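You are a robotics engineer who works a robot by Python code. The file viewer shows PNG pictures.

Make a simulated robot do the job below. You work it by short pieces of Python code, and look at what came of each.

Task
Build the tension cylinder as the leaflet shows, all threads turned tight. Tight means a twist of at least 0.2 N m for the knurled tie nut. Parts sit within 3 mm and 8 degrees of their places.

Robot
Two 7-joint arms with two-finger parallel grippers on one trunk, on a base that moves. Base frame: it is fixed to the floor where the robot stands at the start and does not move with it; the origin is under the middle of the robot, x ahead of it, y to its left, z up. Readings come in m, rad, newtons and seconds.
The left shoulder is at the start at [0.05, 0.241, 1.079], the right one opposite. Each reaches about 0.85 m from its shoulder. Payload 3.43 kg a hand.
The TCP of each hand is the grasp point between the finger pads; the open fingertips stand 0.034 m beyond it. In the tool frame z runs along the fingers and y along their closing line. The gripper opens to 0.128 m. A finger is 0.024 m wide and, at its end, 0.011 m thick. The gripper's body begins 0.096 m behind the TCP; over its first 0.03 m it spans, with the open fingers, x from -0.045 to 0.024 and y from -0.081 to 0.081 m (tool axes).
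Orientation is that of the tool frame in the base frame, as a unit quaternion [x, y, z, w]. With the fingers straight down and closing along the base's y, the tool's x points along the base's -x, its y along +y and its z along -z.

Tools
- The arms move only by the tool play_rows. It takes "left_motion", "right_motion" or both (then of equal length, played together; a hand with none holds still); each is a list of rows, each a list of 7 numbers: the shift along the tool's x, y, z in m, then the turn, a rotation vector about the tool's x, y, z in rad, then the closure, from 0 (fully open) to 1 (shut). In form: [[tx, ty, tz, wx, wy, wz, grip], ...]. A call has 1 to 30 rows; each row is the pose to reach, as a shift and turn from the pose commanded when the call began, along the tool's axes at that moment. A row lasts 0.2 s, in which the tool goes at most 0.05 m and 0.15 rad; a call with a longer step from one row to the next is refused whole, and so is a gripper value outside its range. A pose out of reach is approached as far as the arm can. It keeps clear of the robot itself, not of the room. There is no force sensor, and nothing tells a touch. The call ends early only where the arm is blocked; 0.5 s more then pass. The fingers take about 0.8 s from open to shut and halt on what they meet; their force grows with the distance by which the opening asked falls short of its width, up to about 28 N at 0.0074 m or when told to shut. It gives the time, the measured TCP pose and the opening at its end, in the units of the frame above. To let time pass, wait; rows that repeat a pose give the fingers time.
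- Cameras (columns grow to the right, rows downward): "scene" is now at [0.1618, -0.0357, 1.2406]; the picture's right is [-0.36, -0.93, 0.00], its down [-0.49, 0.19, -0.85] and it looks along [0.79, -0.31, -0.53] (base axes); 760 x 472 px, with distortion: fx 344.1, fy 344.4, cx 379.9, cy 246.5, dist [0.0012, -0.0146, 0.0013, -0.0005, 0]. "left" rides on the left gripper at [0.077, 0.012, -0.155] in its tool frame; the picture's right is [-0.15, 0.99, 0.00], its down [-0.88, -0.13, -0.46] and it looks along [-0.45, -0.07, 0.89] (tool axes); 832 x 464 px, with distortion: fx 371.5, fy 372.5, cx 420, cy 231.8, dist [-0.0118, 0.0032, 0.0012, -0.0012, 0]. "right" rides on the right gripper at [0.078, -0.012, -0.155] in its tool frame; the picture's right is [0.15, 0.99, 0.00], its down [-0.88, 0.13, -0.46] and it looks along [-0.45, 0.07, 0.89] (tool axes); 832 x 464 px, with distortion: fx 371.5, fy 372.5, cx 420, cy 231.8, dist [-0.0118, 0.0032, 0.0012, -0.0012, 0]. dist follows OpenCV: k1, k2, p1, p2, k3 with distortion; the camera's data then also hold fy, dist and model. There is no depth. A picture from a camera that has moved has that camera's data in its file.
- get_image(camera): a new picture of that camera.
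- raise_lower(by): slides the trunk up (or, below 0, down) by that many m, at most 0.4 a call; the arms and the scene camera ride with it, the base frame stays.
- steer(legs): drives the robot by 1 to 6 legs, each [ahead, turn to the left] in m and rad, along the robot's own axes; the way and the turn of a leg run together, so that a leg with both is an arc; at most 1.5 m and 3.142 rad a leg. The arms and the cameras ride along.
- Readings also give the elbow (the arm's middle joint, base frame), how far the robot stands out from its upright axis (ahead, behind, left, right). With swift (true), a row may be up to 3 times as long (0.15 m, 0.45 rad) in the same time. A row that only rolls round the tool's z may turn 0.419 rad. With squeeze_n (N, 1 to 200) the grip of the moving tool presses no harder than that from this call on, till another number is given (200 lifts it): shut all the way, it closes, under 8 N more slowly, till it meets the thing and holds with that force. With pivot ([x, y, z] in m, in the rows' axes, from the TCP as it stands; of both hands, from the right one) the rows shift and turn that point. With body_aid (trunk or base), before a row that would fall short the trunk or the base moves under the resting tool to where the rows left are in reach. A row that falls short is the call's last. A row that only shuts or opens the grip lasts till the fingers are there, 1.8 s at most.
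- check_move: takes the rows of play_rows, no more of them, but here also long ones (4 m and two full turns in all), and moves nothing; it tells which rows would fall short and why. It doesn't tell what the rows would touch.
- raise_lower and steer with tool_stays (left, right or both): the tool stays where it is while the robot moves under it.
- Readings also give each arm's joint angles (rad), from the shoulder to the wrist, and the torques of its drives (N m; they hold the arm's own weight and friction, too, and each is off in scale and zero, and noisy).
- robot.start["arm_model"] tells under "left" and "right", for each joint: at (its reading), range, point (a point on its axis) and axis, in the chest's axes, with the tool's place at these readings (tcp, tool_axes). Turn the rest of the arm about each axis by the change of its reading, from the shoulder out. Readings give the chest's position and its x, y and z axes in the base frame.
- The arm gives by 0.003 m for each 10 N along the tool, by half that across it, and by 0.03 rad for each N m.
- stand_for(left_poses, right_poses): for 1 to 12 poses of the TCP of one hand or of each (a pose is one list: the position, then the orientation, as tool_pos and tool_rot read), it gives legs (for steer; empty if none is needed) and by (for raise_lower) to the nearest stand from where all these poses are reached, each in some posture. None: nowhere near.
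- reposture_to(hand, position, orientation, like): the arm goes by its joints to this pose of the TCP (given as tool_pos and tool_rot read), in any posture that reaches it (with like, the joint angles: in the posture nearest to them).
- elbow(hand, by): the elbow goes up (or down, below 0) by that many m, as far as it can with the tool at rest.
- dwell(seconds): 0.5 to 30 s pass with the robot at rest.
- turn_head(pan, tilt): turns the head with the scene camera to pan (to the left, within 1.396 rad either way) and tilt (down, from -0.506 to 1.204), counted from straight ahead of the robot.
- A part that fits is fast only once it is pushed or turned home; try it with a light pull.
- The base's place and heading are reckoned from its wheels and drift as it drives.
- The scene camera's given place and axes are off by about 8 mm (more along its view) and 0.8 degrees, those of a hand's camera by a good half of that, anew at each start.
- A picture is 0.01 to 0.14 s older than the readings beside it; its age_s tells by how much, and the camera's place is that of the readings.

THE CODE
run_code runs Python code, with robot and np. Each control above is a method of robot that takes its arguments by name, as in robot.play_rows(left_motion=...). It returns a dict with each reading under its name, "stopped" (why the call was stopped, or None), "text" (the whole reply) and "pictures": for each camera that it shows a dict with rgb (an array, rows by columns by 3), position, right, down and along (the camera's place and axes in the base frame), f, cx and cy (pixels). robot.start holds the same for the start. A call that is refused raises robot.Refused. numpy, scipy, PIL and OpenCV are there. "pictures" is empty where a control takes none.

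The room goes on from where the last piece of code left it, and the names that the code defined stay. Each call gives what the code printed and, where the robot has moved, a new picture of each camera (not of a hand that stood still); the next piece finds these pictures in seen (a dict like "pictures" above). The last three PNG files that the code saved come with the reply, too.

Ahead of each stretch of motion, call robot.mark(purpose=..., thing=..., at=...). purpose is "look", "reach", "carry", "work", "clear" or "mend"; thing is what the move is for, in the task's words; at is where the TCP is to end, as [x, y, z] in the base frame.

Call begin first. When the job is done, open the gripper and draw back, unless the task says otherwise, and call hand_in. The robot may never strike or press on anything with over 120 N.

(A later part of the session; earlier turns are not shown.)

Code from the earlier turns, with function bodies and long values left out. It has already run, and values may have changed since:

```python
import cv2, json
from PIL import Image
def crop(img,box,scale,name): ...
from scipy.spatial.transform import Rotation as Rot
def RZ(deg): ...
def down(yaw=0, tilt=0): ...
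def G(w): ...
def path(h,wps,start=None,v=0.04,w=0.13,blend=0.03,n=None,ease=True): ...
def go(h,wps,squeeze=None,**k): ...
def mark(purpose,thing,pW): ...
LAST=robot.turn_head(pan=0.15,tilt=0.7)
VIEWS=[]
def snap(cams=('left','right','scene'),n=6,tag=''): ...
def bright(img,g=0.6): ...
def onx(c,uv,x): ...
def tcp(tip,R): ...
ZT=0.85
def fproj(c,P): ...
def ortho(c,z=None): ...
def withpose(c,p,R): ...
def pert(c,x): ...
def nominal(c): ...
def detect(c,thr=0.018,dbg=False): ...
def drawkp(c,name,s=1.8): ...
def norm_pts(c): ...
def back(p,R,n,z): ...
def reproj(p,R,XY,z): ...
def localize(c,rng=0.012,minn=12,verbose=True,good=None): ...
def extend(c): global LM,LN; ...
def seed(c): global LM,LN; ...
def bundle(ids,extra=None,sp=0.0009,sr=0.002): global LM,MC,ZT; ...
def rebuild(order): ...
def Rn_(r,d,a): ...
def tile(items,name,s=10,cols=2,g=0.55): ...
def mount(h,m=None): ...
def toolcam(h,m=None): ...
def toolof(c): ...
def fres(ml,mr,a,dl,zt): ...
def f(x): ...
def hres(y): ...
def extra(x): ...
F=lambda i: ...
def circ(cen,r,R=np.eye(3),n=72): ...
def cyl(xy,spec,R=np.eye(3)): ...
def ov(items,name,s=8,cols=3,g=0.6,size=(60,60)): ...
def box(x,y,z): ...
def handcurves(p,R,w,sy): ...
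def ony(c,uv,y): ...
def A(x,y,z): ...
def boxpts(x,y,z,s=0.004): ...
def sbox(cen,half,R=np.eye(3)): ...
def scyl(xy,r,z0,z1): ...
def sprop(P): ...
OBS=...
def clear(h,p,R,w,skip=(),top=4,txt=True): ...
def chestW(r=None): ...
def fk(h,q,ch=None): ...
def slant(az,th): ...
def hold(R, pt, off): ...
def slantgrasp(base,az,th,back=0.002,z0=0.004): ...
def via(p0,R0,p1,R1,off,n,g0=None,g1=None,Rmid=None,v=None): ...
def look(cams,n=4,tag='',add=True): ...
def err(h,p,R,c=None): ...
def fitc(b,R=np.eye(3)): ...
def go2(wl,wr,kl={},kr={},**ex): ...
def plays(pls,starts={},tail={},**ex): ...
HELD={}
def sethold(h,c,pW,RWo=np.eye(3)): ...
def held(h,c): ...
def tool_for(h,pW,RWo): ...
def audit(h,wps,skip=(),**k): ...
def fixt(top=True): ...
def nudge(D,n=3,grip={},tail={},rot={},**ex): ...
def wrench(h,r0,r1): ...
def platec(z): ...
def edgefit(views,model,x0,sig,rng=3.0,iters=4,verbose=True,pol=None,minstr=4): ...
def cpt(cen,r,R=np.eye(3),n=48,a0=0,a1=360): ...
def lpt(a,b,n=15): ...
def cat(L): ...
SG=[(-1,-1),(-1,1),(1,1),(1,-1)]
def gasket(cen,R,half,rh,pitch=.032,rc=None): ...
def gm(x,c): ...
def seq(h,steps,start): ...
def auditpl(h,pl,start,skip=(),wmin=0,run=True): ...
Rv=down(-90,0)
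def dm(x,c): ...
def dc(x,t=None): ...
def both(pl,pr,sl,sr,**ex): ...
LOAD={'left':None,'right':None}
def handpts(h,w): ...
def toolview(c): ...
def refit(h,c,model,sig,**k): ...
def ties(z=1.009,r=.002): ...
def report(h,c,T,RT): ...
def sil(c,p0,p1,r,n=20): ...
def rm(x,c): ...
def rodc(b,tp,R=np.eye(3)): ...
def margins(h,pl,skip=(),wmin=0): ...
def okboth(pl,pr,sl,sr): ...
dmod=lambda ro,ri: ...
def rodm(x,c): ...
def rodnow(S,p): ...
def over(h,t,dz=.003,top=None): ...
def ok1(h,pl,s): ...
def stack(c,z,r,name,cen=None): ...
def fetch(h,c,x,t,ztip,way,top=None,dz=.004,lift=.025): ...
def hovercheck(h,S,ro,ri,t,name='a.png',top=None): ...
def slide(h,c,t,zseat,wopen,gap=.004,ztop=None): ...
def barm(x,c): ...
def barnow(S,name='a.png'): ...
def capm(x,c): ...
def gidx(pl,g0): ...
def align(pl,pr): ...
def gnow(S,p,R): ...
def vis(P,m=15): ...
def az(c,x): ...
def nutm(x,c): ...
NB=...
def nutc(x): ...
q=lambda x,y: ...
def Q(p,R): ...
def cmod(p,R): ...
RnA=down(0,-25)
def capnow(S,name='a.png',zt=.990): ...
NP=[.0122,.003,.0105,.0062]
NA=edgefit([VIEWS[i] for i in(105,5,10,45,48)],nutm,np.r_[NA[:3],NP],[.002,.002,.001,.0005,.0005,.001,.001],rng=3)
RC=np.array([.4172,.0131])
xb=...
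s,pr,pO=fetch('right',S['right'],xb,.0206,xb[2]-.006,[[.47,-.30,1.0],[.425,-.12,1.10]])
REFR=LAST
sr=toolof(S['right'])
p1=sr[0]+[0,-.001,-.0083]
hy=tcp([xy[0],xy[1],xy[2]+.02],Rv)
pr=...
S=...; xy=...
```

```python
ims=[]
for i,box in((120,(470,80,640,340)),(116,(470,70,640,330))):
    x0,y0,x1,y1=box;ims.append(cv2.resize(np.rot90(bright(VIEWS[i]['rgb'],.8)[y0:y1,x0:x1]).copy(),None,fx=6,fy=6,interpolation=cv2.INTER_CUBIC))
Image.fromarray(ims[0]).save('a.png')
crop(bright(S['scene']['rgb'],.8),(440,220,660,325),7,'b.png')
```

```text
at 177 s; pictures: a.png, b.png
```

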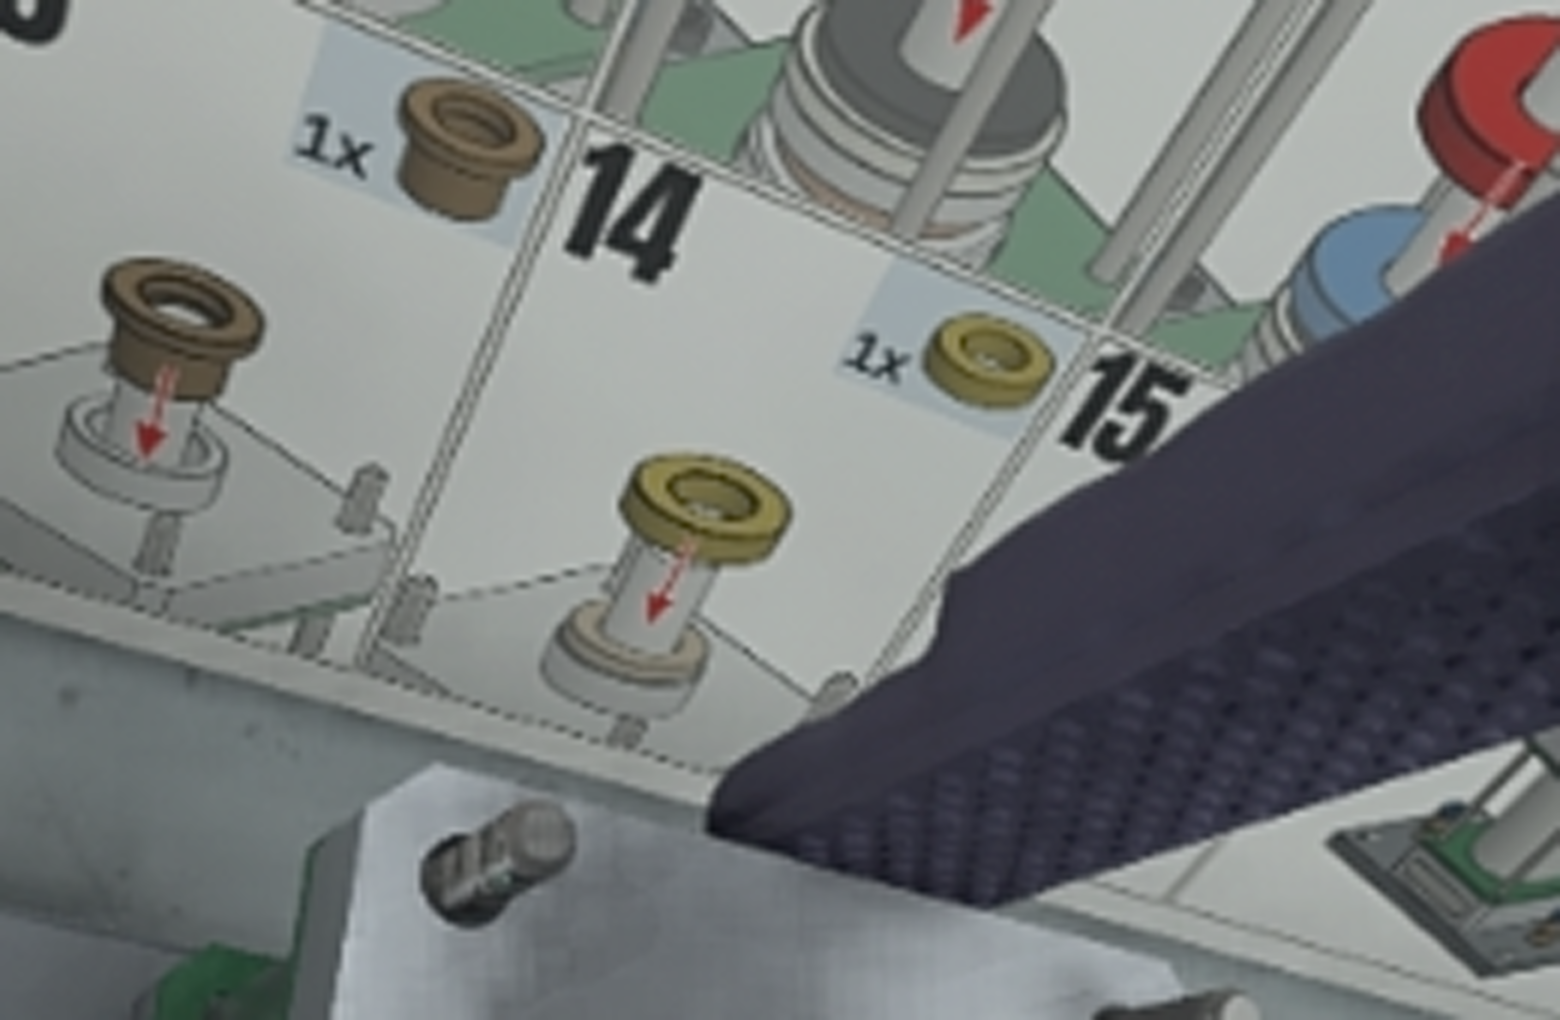

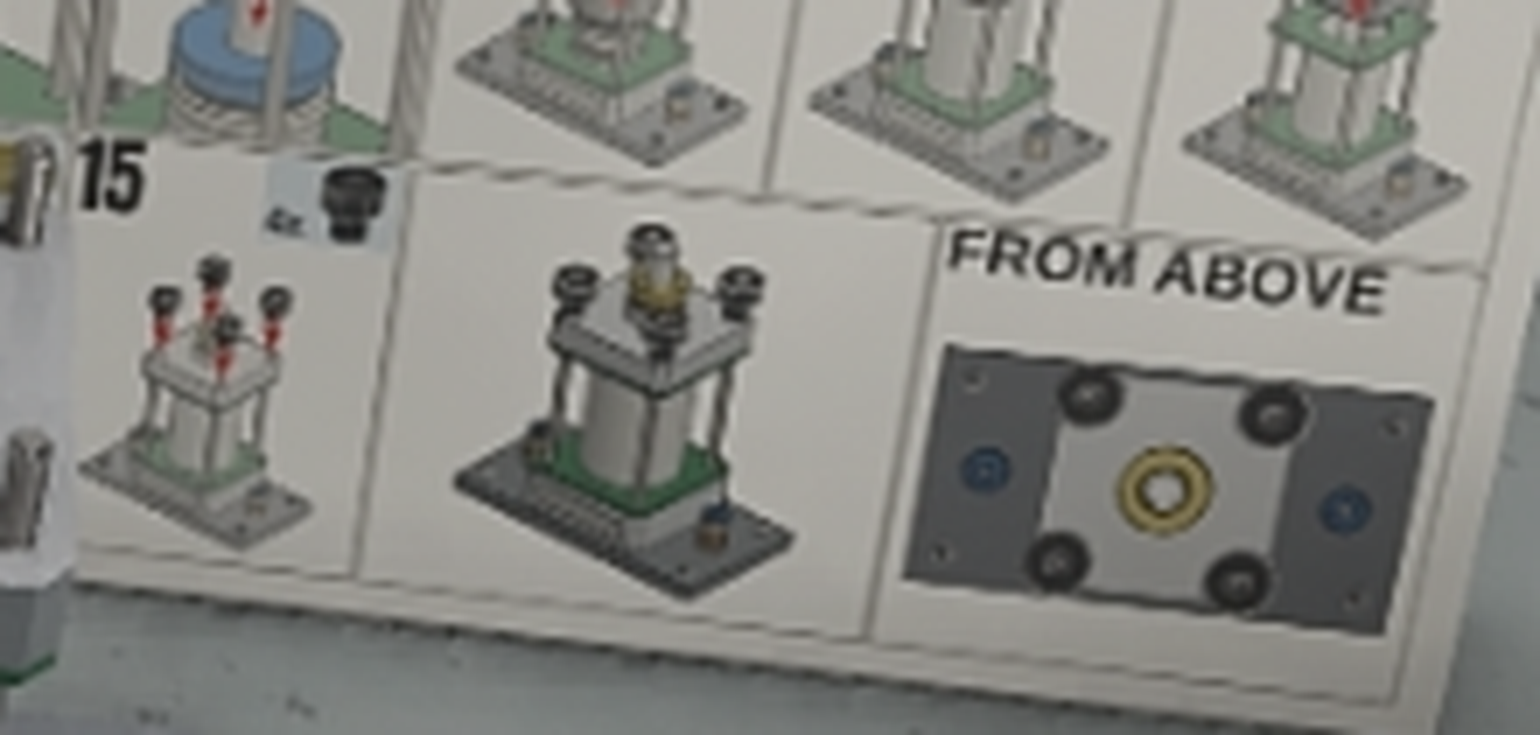

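```python
OBS.pop('yellow',None);OBS.pop('nutA',None);OBS['bush']=scyl(RC,.015,1.0016,1.0061)
SL=look(['left']);cl=SL['left']
sethold('left',cl,NA[:3])
nmod=lambda p,R:cat([cpt(p,.0122,R),cpt(p,.0028,R,16)])
NL=np.vstack([circ((0,0,z),r,n=16) for z,r in((0,.0122),(-.0105,.0122),(-.0252,.0062))]);LOAD['left']=NL
sl=toolof(cl)
s,pr,pO=fetch('right',S['right'],xy,.0088,.8537,[[.435,-.31,.99],[.42,-.12,1.085]])
RP=RZ(-30)@RnA;pw=hold(RP,[.47,.21,1.05],HELD['left'][0])
pl=path('left',[(sl[0]+[-.004,0,.02],None,None,.008),(sl[0]+[-.05,0,.075],None,None,.025),(pw,RP,None,.03)],start=sl)
k=gidx(pr,0)+1;pl=[(sl[0],sl[1],1.)]*k+pl
margins('right',pr,skip=('table',));margins('left',pl,skip=('table',),wmin=.024)
if okboth(pl,pr,sl,s):
    mark('carry','yellow ring',pO);both(pl,pr,sl,s)
    S=look(['left','right','scene']);hovercheck('right',S,.0158,.0087,.0088)
```

```text
{'left': 130}
view 130 left n 99 / 104 rms px 0.28 dpos mm [-0.1 -0.2 -0.7] drot mrad [-2.3 -3.1 -1.2]
  tool by camera [0.7295 0.269  0.8942] minus reading [-1.1 -1.3  0.9] [-1.  -1.6 -1.9]
left in hand [-2.102  -0.4384 21.9761]
right 26 rows: tip/prod 8@25 load/prod 8@25 load/bush 34@25 tip/bush 38@25 load/capboss 39@25 load/tie0 51@19
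left 22 rows: load/tray 25@10 tip/tray 25@0 finger/tray 27@0 tip/wall 38@0 load/wall 40@0 body/card 89@13
every row is in reach
left W [0.4611 0.2172 1.0688] ypr [-30.19 -24.79  -0.06] w 0.0237 q [2.402, 0.977, -1.936, 1.92, 1.946, -1.339, 0.382] tau [9.61, -3.1, 6.17, -3.55, -0.27, 0.52, -0.01] stopped None chest 1.0866
right W [0.4195 0.0125 1.0775] ypr [-90.13   0.14   0.21] w 0.0304 q [2.246, 0.117, -1.749, 1.342, -0.902, 1.644, -0.38] tau [10.83, 3.18, 6.19, -2.34, -0.24, -0.08, 0.01] stopped None chest 1.0866
{'left': 131, 'right': 132, 'scene': 133}
view 131 left n 266 / 277 rms px 0.15 dpos mm [-0.3  0.6 -0.9] drot mrad [-2.   0.2 -1.8]
  tool by camera [0.4616 0.2162 1.0694] minus reading [ 0.5 -1.   0.6] [-0.1 -0.6 -0.2]
view 132 right n 162 / 174 rms px 0.20 dpos mm [ 0.2 -0.1 -0.1] drot mrad [ 1.1  1.5 -0.2]
  tool by camera [0.4197 0.012  1.078 ] minus reading [ 0.2 -0.4  0.5] [-2.5  0.9  0.9]
view 133 scene n 403 / 411 rms px 0.14 dpos mm [ 0.2 -0.1 -0. ] drot mrad [-0.1 -0.4  0.3]
fit [ 0.03  0.01  0.   -0.62  0.65 -0.  ] +- [0.09 0.21 0.42 4.82 4.91 0.1 ] inl [(43, 61)]
right part minus place mm [ 2.6  -1.07  3.86] mrad [-0.7 -2.2 -1.4]
at 183 s; pictures: scene, right, left, a.png
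```

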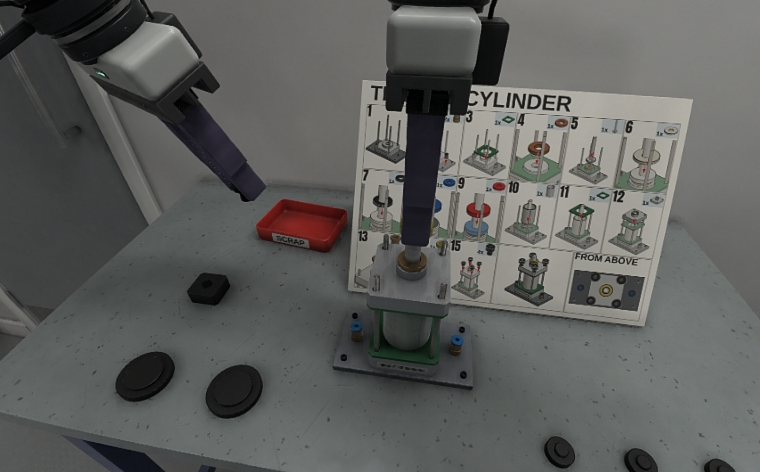

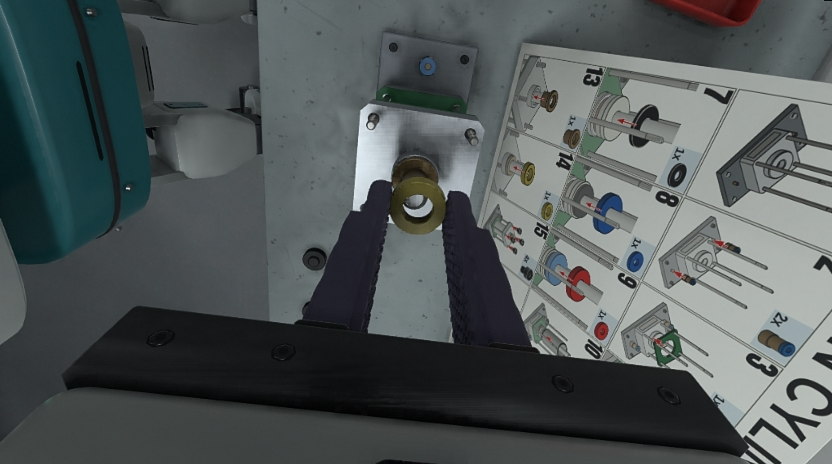

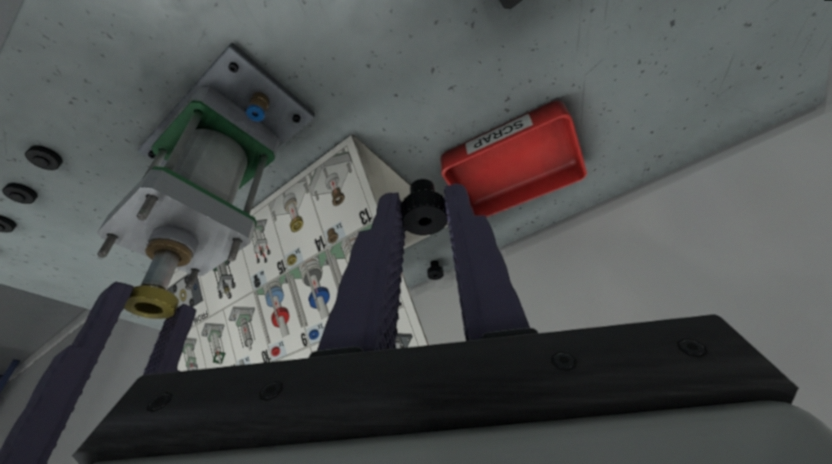

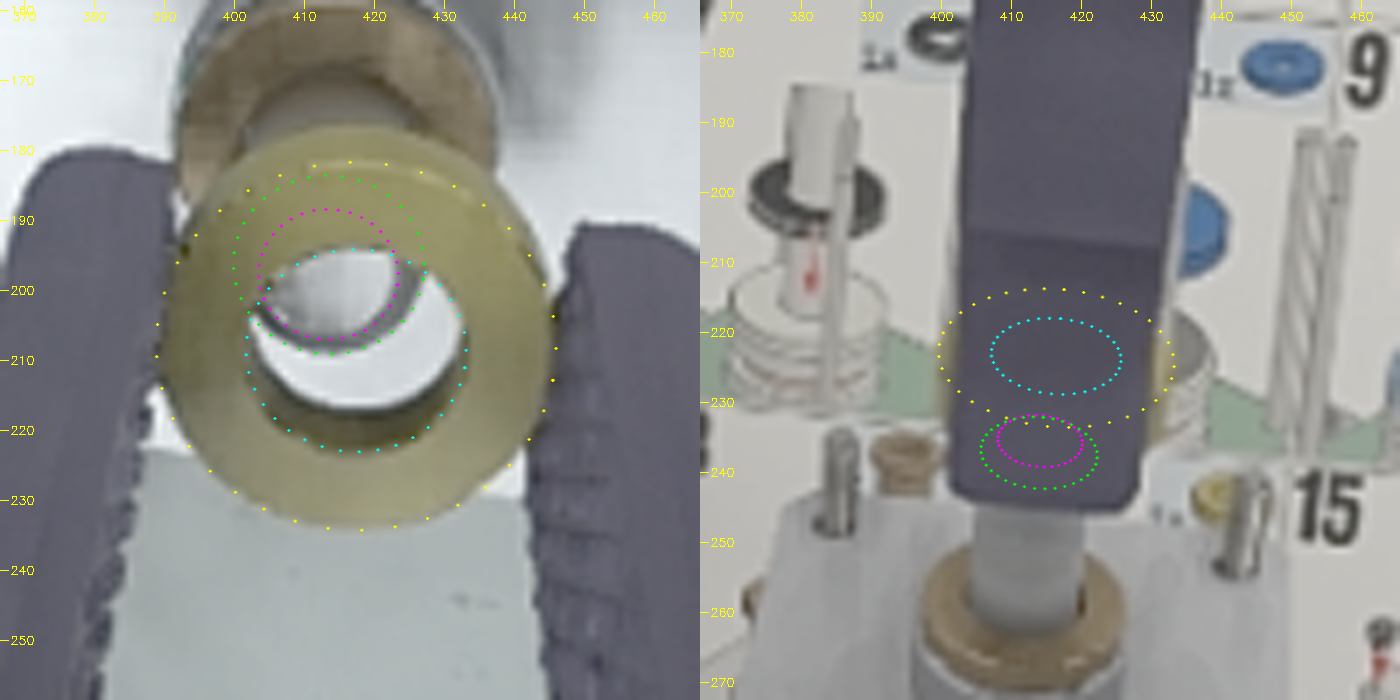

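```python
REFR=LAST
d=np.array([-.0026,.0007])
mark('carry','yellow ring',toolof(S['right'])[0]+np.r_[d,-.0343])
nudge({'right':[np.r_[d,-.0015],np.r_[d,-.010],np.r_[d,-.029],np.r_[d,-.037]]},n=[2,2,2,3])
S=look(['left','right','scene']);hovercheck('right',S,.0158,.0087,.0088,top=np.r_[RC,1.0061]);print(wrench('right',REFR,LAST))
hp,hR=refit('left',S['left'],lambda p,R:cat([cpt(p,.0122,R),cpt(p,.0028,R,16),cpt(p-R[:,2]*.0252,.0062,R,12,120,240),cpt(p-R[:,2]*.0103,.0122,R,16,120,240)]),[.001,.001,.001,.02,.02,.0001],rng=3)
c=S['left'];tp,tR=toolof(c);pn,Rn=tp+tR@hp,tR@hR;print(hp*1e3,Rn[:,2])
nc=lambda p,R:[circ(p,.0122,R),circ(p,.0028,R,24),circ(p-R[:,2]*.0103,.0122,R),circ(p-R[:,2]*.0252,.0062,R,40)]
ov([(c,pn-[0,0,.01],nc(pn,Rn)),(S['scene'],pn-[0,0,.01],nc(pn,Rn))],'b.png',s=9,size=(80,80),g=.4)
```

```text
right W [0.4156 0.0135 1.0439] ypr [-89.97   0.18   0.37] w 0.0304 q [2.204, 0.138, -1.768, 1.433, -0.941, 1.569, -0.339] tau [7.89, 1.36, 3.78, -0.64, -0.1, 0.08, 0.02] stopped None chest 1.0868
{'left': 134, 'right': 135, 'scene': 136}
view 134 left n 272 / 280 rms px 0.15 dpos mm [-0.2  0.6 -0.9] drot mrad [-2.   0.3 -1.8]
  tool by camera [0.4614 0.2163 1.0697] minus reading [ 0.5 -1.   0.6] [-0.1 -1.2 -0.2]
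view 135 right n 139 / 143 rms px 0.21 dpos mm [ 1.  -0.9  0.3] drot mrad [-2.4 -0.  -1.8]
  tool by camera [0.4168 0.013  1.0451] minus reading [ 1.3 -0.5  1.2] [-0.4  1.8 -1.4]
view 136 scene n 403 / 408 rms px 0.14 dpos mm [ 0.1 -0.2 -0. ] drot mrad [-0.2 -0.4  0.2]
fit [ 0.15 -0.45 -0.32  1.49  0.13 -0.  ] +- [0.09 0.21 0.43 4.84 4.92 0.1 ] inl [(31, 56)]
right part minus place mm [-0.06 -0.43  1.08] mrad [ 3.7 -3.9 -0.9]
[-0.6655 -0.1774 -8.8107 -0.0474 -0.0155 -0.0112]
fit [ 0.02  0.22  0.11 -2.73 21.04  0.  ] +- [0.44 0.09 0.39 8.37 6.26 0.1 ] inl [(64, 85)]
[-2.1709 -0.2154 21.881 ] [ 0.0226 -0.0132  0.9997]
at 185 s; pictures: scene, right, a.png, b.png
```

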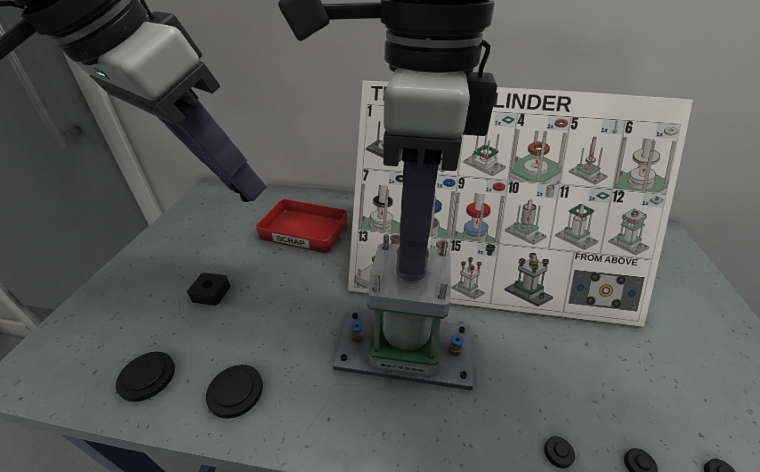

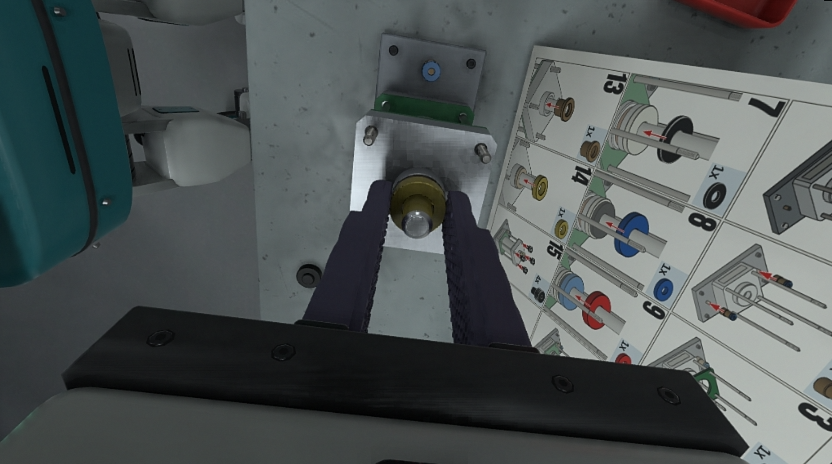

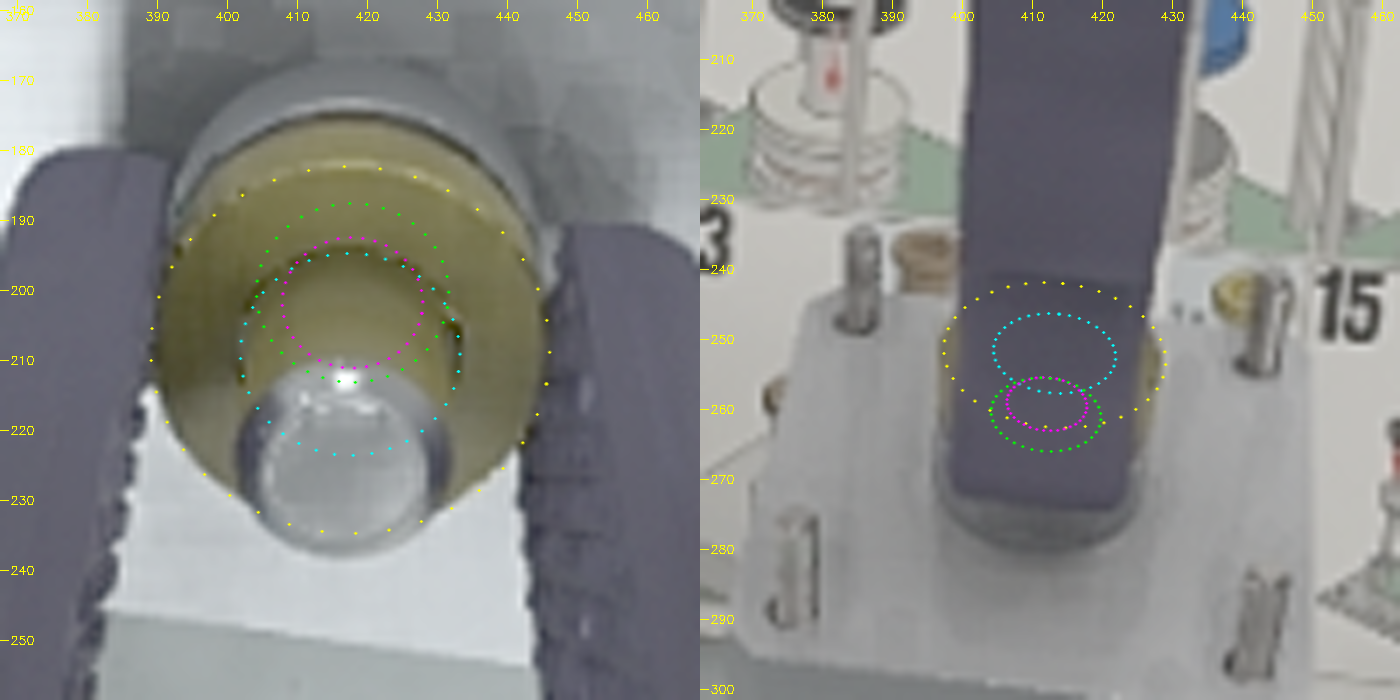

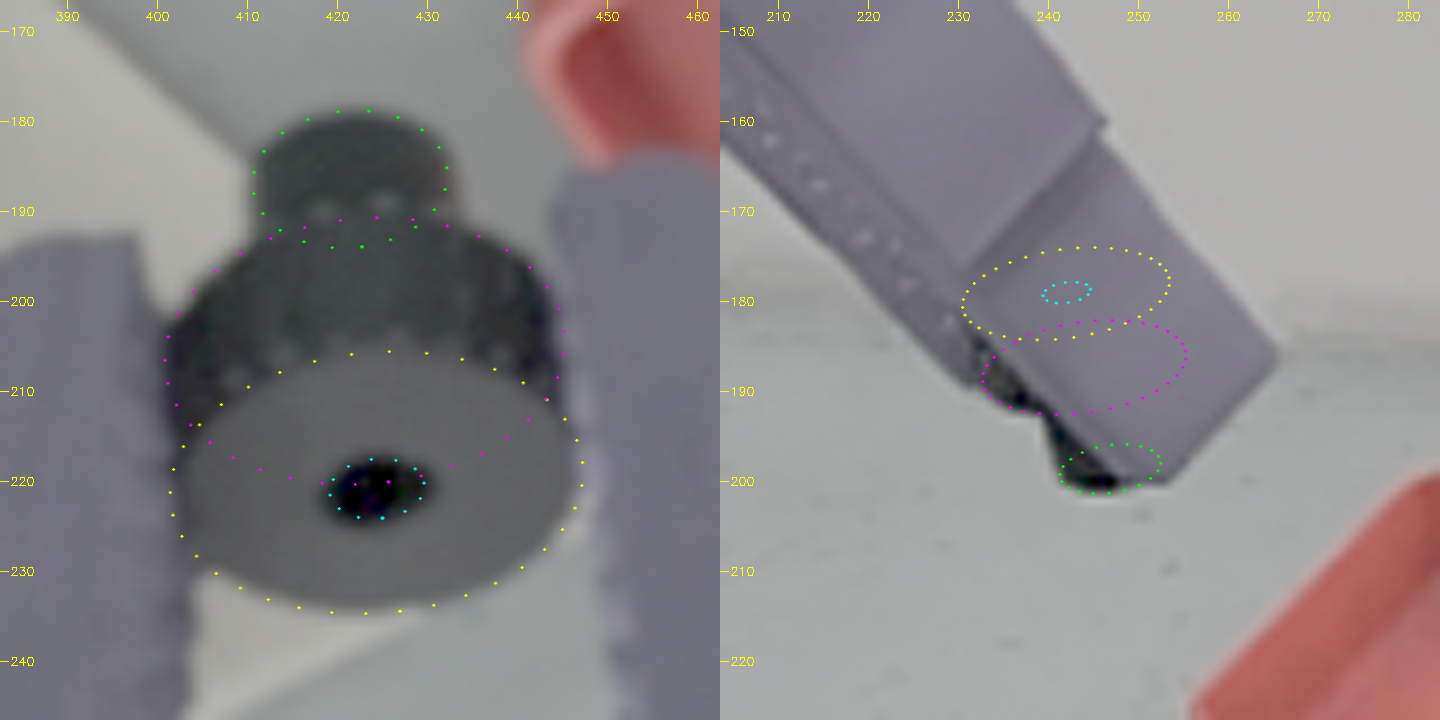

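```python
HELD['left']=(hp,Rot.from_rotvec(.5*Rot.from_matrix(hR@HELD['left'][1].T).as_rotvec()).as_matrix()@HELD['left'][1])
LOAD['right']=None;OBS['yellow']=scyl(RC,.016,1.006,1.0155)
TR={(a,b):A(.032*a,.032*b,1.009) for a in(1,-1) for b in(1,-1)};print(TR,SG)
sr=toolof(S['right']);sl=toolof(S['left']);p1=sr[0]
gB=hold(RnA,np.r_[NB[:2],.870],(0,0,.027));hB=gB-RnA[:,2]*.04
pr=seq('right',[('g',G(.044)),('m',[(p1+[0,-.004,.018],None,None,.015),(np.array([.42,-.11,1.07]),None,G(.046),.04),(np.array([.48,-.37,1.04]),down(-45,-8),None,.04),(hB+[-.05,-.012,.03],down(-6,-22),G(.046),.035),(hB,RnA,G(.044),.018)],dict(blend=.025))],sr)
def nutpose(h,top,psi0):
    """tool pose with the nut upright, its top centre at top, the tool's yaw at psi0"""
    R=HELD[h][1].T;y=R[:,1];cur=np.degrees(np.arctan2(-y[0],y[1]));R=RZ(psi0-cur)@R
    return np.array(top)-R@HELD[h][0],R
pN,RN=nutpose('left',TR[1,1]+[0,0,.0252+.004],-30);print(Rot.from_matrix(RN@RP.T).as_rotvec())
pl=path('left',[(pN+[.003,.035,.018],RN,None,.025),(pN+[0,0,.012],RN,None,.012),(pN,RN,None,.005)],start=sl,blend=.012);pl=[(sl[0],sl[1],1.)]*7+pl
margins('right',pr[1:]);margins('left',pl,wmin=.024)
for i in range(0,max(len(pl),len(pr)),3): print(i,pl[min(i,len(pl)-1)][0],pr[min(i,len(pr)-1)][0])
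okboth(pl,pr,sl,sr)
```

```text
{(1, 1): array([0.4495, 0.0447, 1.009 ]), (1, -1): array([ 0.4493, -0.0193,  1.009 ]), (-1, 1): array([0.3855, 0.0449, 1.009 ]), (-1, -1): array([ 0.3853, -0.0191,  1.009 ])} [(-1, -1), (-1, 1), (1, 1), (1, -1)]
[-0.0082 -0.0104  0.    ]
right 22 rows: tip/yellow 6@0 tip/bush 12@0 tip/prod 14@0 tip/capboss 15@0 tip/tie0 17@0 tip/tie3 20@1
left 20 rows: load/tie2 5@19 tip/yellow 8@19 tip/prod 13@17 tip/bush 16@19 tip/tie2 16@19 load/yellow 25@16
0 [0.4614 0.2163 1.0697] [0.4168 0.013  1.0451]
3 [0.4614 0.2163 1.0697] [ 0.4178 -0.0278  1.0653]
6 [0.4614 0.2163 1.0697] [ 0.4275 -0.1427  1.0662]
9 [0.4541 0.1655 1.0718] [ 0.4535 -0.2551  1.0533]
12 [0.4442 0.0962 1.0745] [ 0.4817 -0.3636  1.0391]
15 [0.4403 0.0581 1.07  ] [ 0.5575 -0.3933  0.9995]
18 [0.4397 0.0506 1.0584] [ 0.633  -0.4135  0.9596]
21 [0.4397 0.0506 1.057 ] [ 0.6769 -0.4047  0.9336]
every row is in reach
at 185 s; pictures: scene
```

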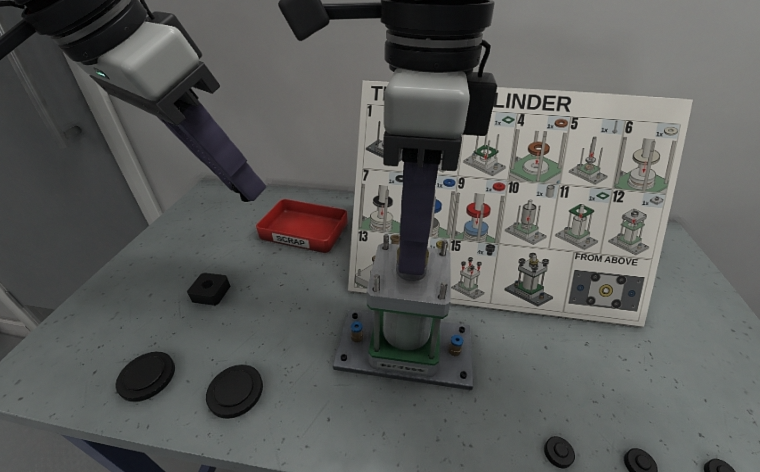

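```python
margins('right',pr[6:])
m=min(clear('right',p,R,.046,txt=False)[0][0] for p,R,g in pr[6:])
if m>.012:
    mark('carry','knurled tie nut',pN);both(pl,pr,sl,sr)
    S=look(['left','right','scene'])
    def nutnow(h,S,rod,name='a.png',fit=True):
        c=S[h];tp,tR=toolof(c);pn,Rn=held(h,c);b=pn-Rn[:,2]*.0252
        print(h,'nut bottom minus rod top mm',np.round((b-TR[rod])*1e3,2),'axis mrad',np.round(Rn[:2,2]*1e3,1))
        cv=nc(pn,Rn)+[circ(TR[rod],.002,n=24),circ(TR[rod]-[0,0,.012],.003,n=24)]
        ov([(S[k],b,cv) for k in S if k in(h,'scene')],name,s=9,size=(80,100),g=.45);return b-TR[rod]
    nutnow('left',S,(1,1))
    NB=edgefit([S['right'],VIEWS[122],VIEWS[89]],nutm,np.r_[NB[:3],NP],[.002,.002,.001,.0005,.0005,.001,.001],rng=3)
    xb=edgefit([S['right']],nutm,NB,[.002,.002,.0001,.0005,.0005,.001,.001],rng=3)
    ov([(S['right'],NB[:3]-[0,0,.008],nutc(NB))],'b.png',s=8,size=(76,76),g=.35)
```

```text
right 17 rows: body/card 23@16 tip/nutB 28@16 finger/card 43@9 tip/table 45@16 tip/card 45@9 flange/card 51@16
left W [0.4409 0.0518 1.0564] ypr [-29.76 -25.49  -0.17] w 0.0237 q [2.389, 0.534, -1.892, 1.929, 1.95, -1.154, 0.806] tau [10.19, 1.52, 5.54, -4.48, -0.39, 0.44, -0.04] stopped None chest 1.0858
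right W [ 0.6797 -0.4044  0.9254] ypr [  0.08 -24.97  -0.27] w 0.0445 q [1.782, 0.764, -1.803, 0.974, -1.491, 1.159, -2.929] tau [14.2, -2.21, 6.98, -0.27, -0.25, -0.44, -0.02] stopped None chest 1.0858
{'left': 137, 'right': 138, 'scene': 139}
view 137 left n 173 / 177 rms px 0.20 dpos mm [ 0.1  1.2 -0.3] drot mrad [ 0.2  0.1 -0.6]
  tool by camera [0.4403 0.0517 1.0567] minus reading [-0.6 -0.2  0.3] [-0.7  0.4  0.6]
view 138 right n 108 / 118 rms px 0.22 dpos mm [-0.9 -0.7  0.3] drot mrad [-2.1 -1.8 -0.6]
  tool by camera [ 0.6785 -0.4041  0.927 ] minus reading [-1.2  0.4  1.6] [ 0.4 -1.8  0.2]
view 139 scene n 417 / 425 rms px 0.14 dpos mm [ 0.1 -0.1 -0. ] drot mrad [-0.2 -0.5  0.3]
left nut bottom minus rod top mm [0.4  1.1  3.66] axis mrad [ 4.7 -1. ]
fit [ 709.65 -403.44  875.44   12.39    3.21   10.84    6.66] +- [0.1  0.05 0.12 0.04 0.07 0.15 0.12] inl [(69, 87), (73, 88), (65, 88)]
fit [ 709.91 -403.44  875.44   12.17    3.07   11.31    6.83] +- [0.16 0.08 0.1  0.09 0.12 0.27 0.18] inl [(64, 89)]
at 191 s; pictures: scene, right, left, a.png, b.png
```

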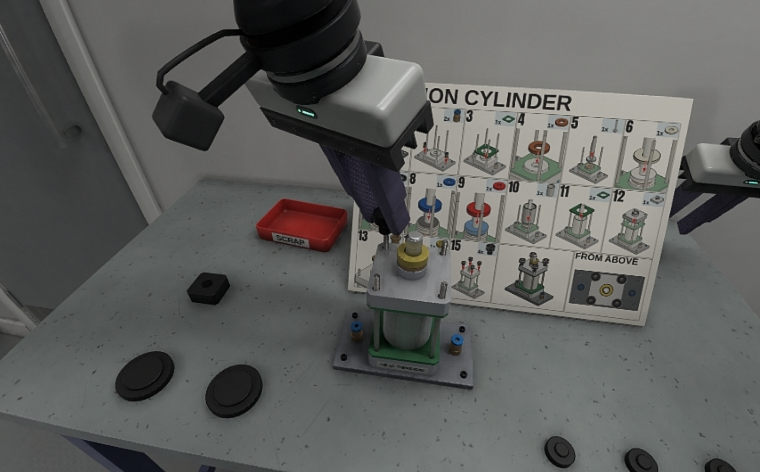

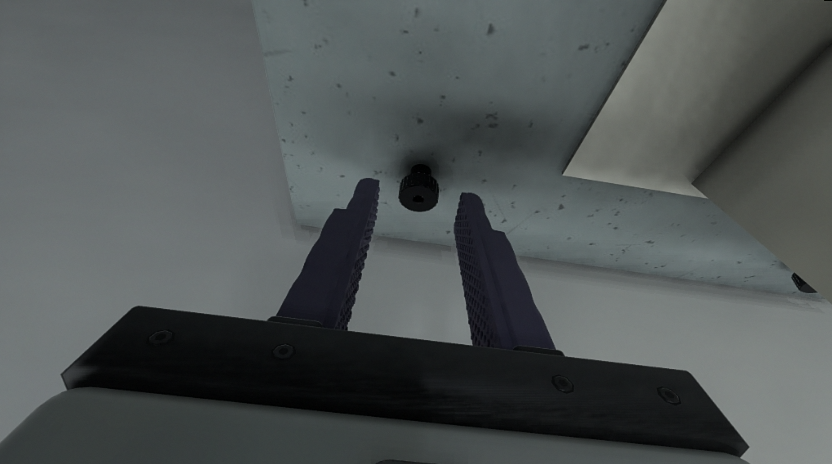

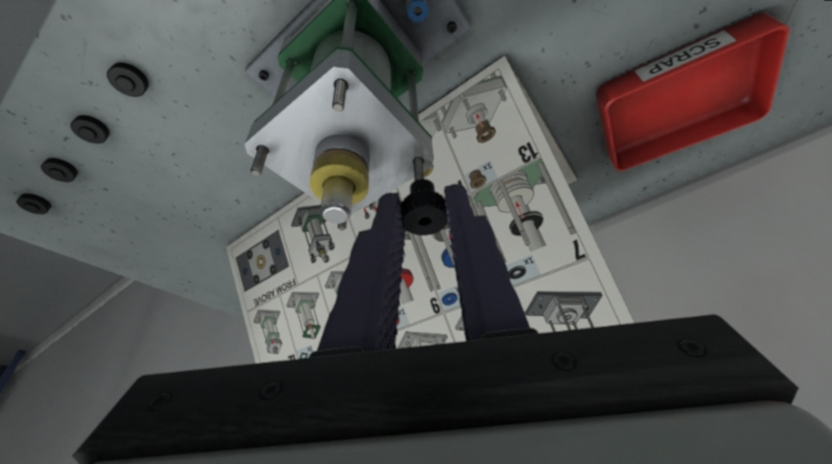

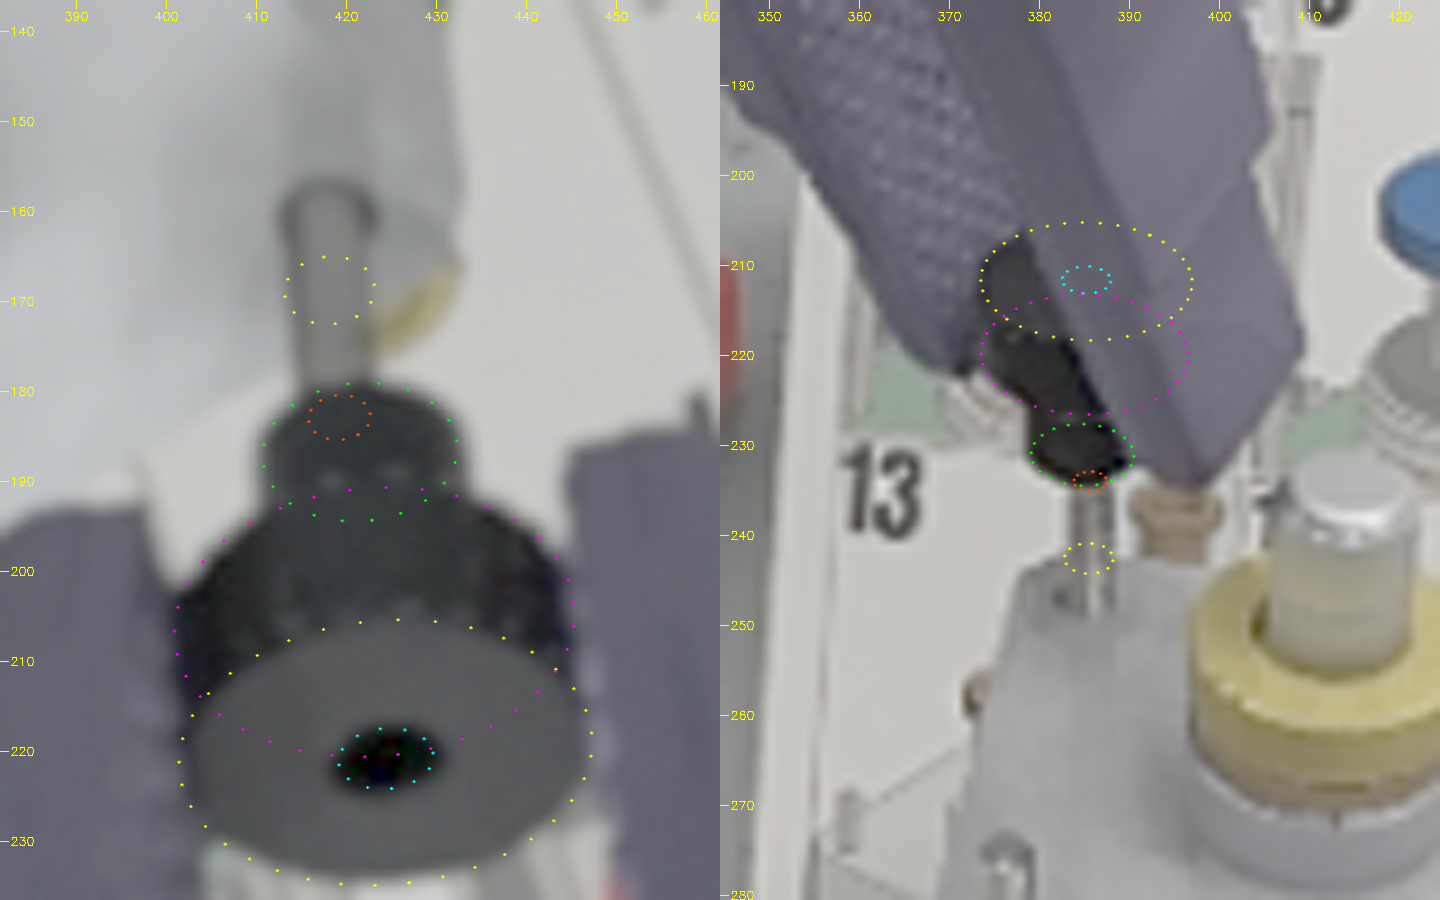

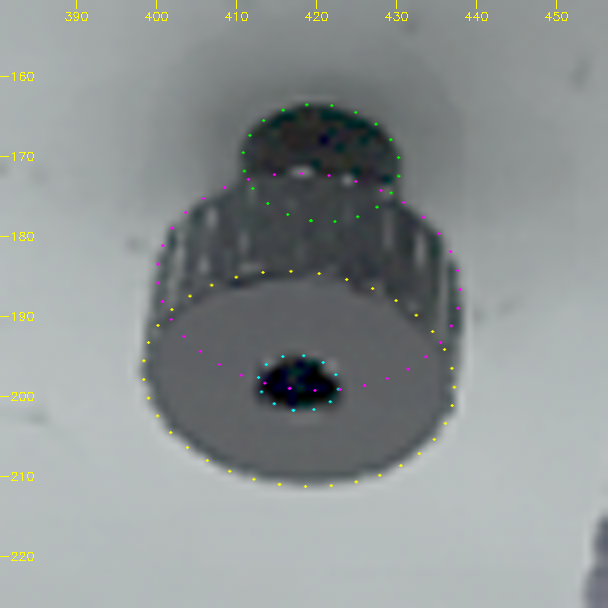

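```python
REF=LAST
sl=toolof(S['left']);sr=toolof(S['right'])
gB=hold(RnA,np.r_[NB[:2],.870],(0,0,.027))
pr=seq('right',[('m',[(gB-RnA[:,2]*.015,RnA,None,.012),(gB,RnA,G(.038),.006)],dict(blend=.004)),('g',1.)],sr)
d=np.array([-.0004,-.0010,0])
pl=path('left',[(sl[0]+d+[0,0,-.0012],None,None,.0008),(sl[0]+d+[0,0,-.0087],None,None,.002)],start=sl,ease=False,blend=0)
print(len(pl),len(pr))
if okboth(pl,pr,sl,sr):
    mark('carry','knurled tie nut',pl[-1][0]);both(pl,pr,sl,sr)
    S=look(['left','right','scene']);nutnow('left',S,(1,1));print(wrench('left',REF,LAST));err('right',gB,RnA,S['right'])
```

```text
6 7
every row is in reach
left W [0.4405 0.0511 1.0471] ypr [-29.68 -25.37  -0.24] w 0.0237 q [2.377, 0.529, -1.901, 1.943, 1.929, -1.136, 0.826] tau [10.65, 1.41, 5.48, -4.56, -0.39, 0.4, -0.03] stopped None chest 1.0858
right W [ 0.6997 -0.4032  0.8931] ypr [  0.03 -24.8   -0.06] w 0.0235 q [1.696, 0.682, -1.787, 0.824, -1.468, 1.108, -2.997] tau [15.2, -1.2, 5.91, -0.5, -0.17, -0.42, -0.02] stopped None chest 1.0858
{'left': 140, 'right': 141, 'scene': 142}
view 140 left n 175 / 180 rms px 0.20 dpos mm [ 0.2  1.3 -0.2] drot mrad [-0.4  0.9 -1. ]
  tool by camera [0.4404 0.0499 1.0476] minus reading [-0.1 -1.2  0.5] [-0.5 -1.6 -0. ]
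view 141 right n 103 / 118 rms px 0.26 dpos mm [-0.4 -0.3  0.5] drot mrad [-0.8 -0.2 -2.2]
  tool by camera [ 0.6983 -0.4033  0.894 ] minus reading [-1.5 -0.2  0.9] [-1.6 -1.4 -0.5]
view 142 scene n 415 / 423 rms px 0.14 dpos mm [ 0.1 -0.2 -0. ] drot mrad [-0.2 -0.5  0.2]
left nut bottom minus rod top mm [ 0.52 -0.65 -5.47] axis mrad [ 5.1 -1.1]
[-0.1792  0.2169  0.4412  0.0167 -0.0027  0.0196]
right err mm [ 0.   0.1 -0.5] mrad [-2.5  2.  -0.4]
at 193 s; pictures: scene, right, left, a.png
```

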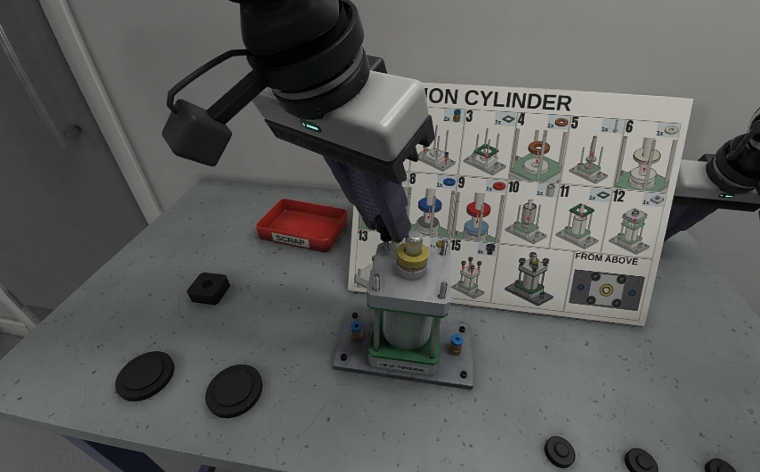

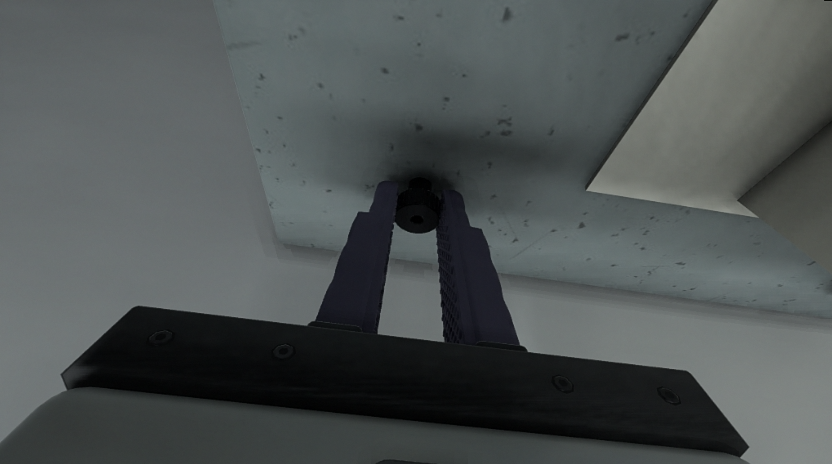

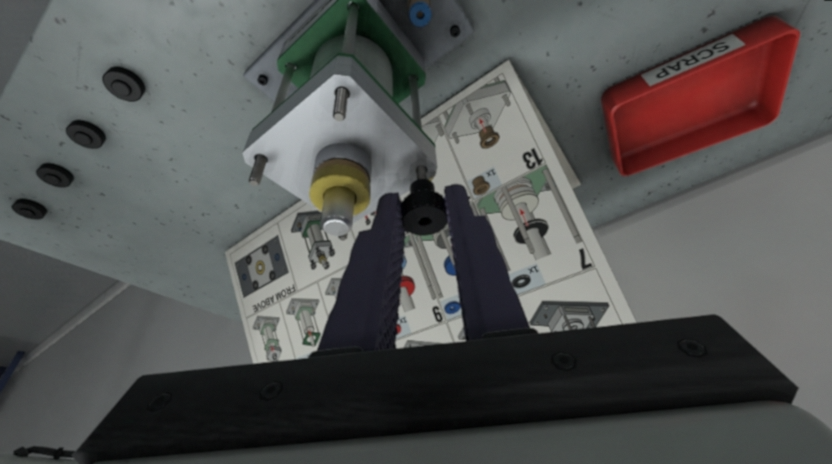

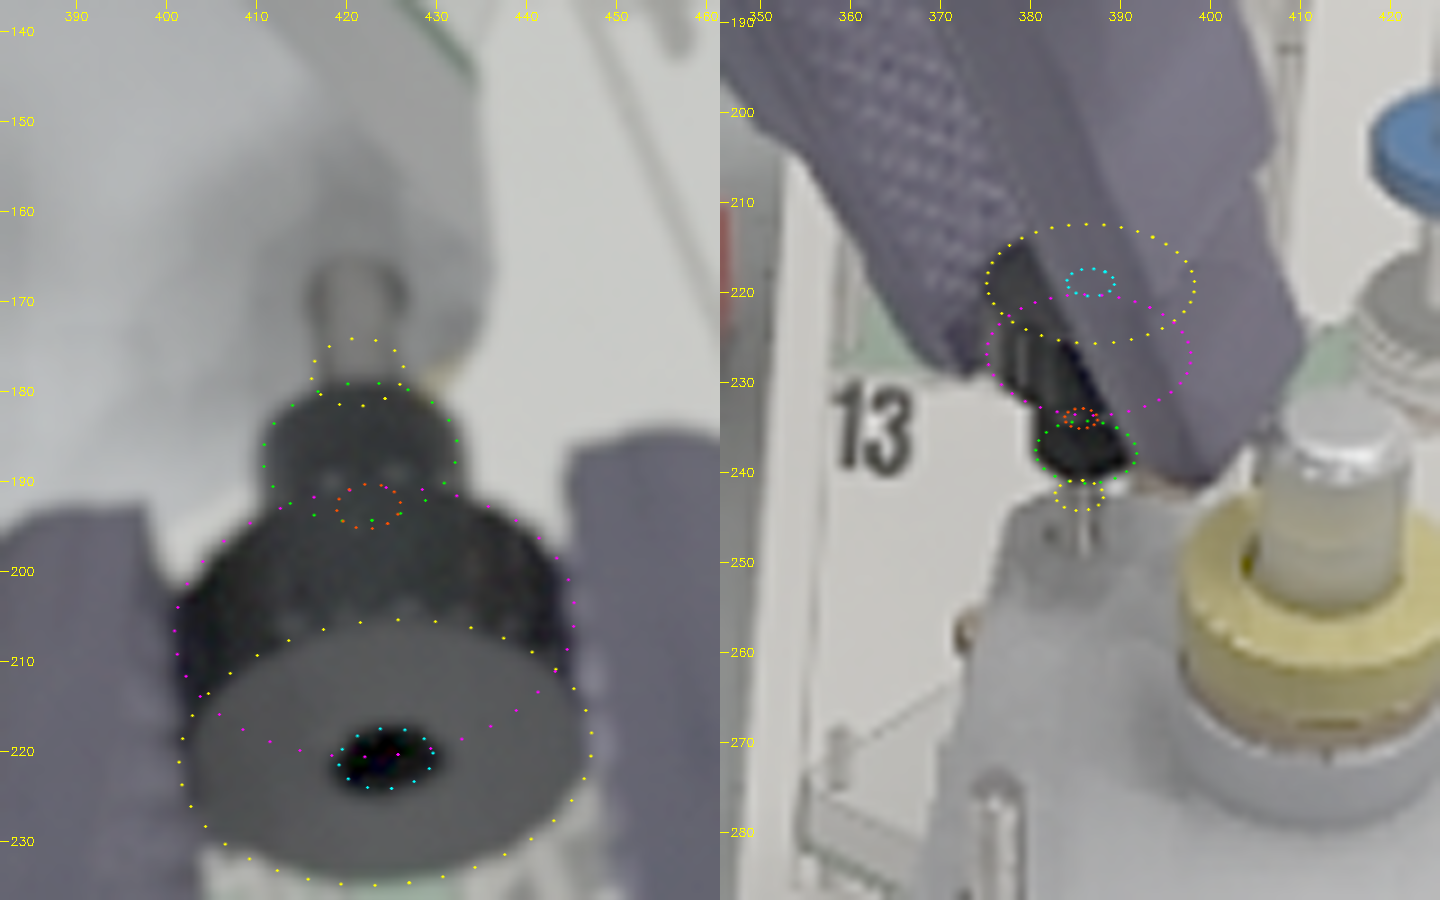

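```python
sethold('right',S['right'],NB[:3]);LOAD['right']=NL;OBS.pop('nutB',None)
sl=toolof(S['left'])
for dz in(0,.006,.0135): print(clear('left',sl[0]-[0,0,dz],sl[1],.0237,skip=('tie2',)))
mark('carry','knurled tie nut',sl[0]+[0,0,-.007])
nudge({'left':[-.0004,.0005,-.007]},n=4)
S=look(['left','scene']);nutnow('left',S,(1,1));print(wrench('left',REF,LAST))
```

```text
right in hand [-2.5285 -0.0486 21.6336]
tip/yellow 5 tip/bush 8 tip/capboss 12 tip/prod 13
tip/yellow 5 tip/bush 6 tip/capboss 7 load/cap 7
load/cap -0 tip/yellow 5 tip/capboss 5 tip/bush 6
left W [0.4403 0.0499 1.0402] ypr [-29.75 -25.64  -0.21] w 0.0237 q [2.368, 0.532, -1.908, 1.957, 1.911, -1.124, 0.836] tau [10.34, 1.94, 5.36, -4.46, -0.49, 0.48, 0.01] stopped None chest 1.0858
{'left': 143, 'scene': 144}
view 143 left n 179 / 185 rms px 0.20 dpos mm [-0.6  1.2 -1.3] drot mrad [-0.2  0.3 -1.6]
  tool by camera [0.4407 0.0504 1.0408] minus reading [0.3 0.5 0.6] [1.3 2.7 0.6]
view 144 scene n 416 / 424 rms px 0.15 dpos mm [ 0.2 -0.1  0. ] drot mrad [-0.1 -0.4  0.3]
left nut bottom minus rod top mm [  0.74  -0.19 -12.26] axis mrad [ 5. -1.]
[ 0.3693  0.1401 -0.1239 -0.0423 -0.0242  0.0389]
at 194 s; pictures: scene, left, a.png
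```

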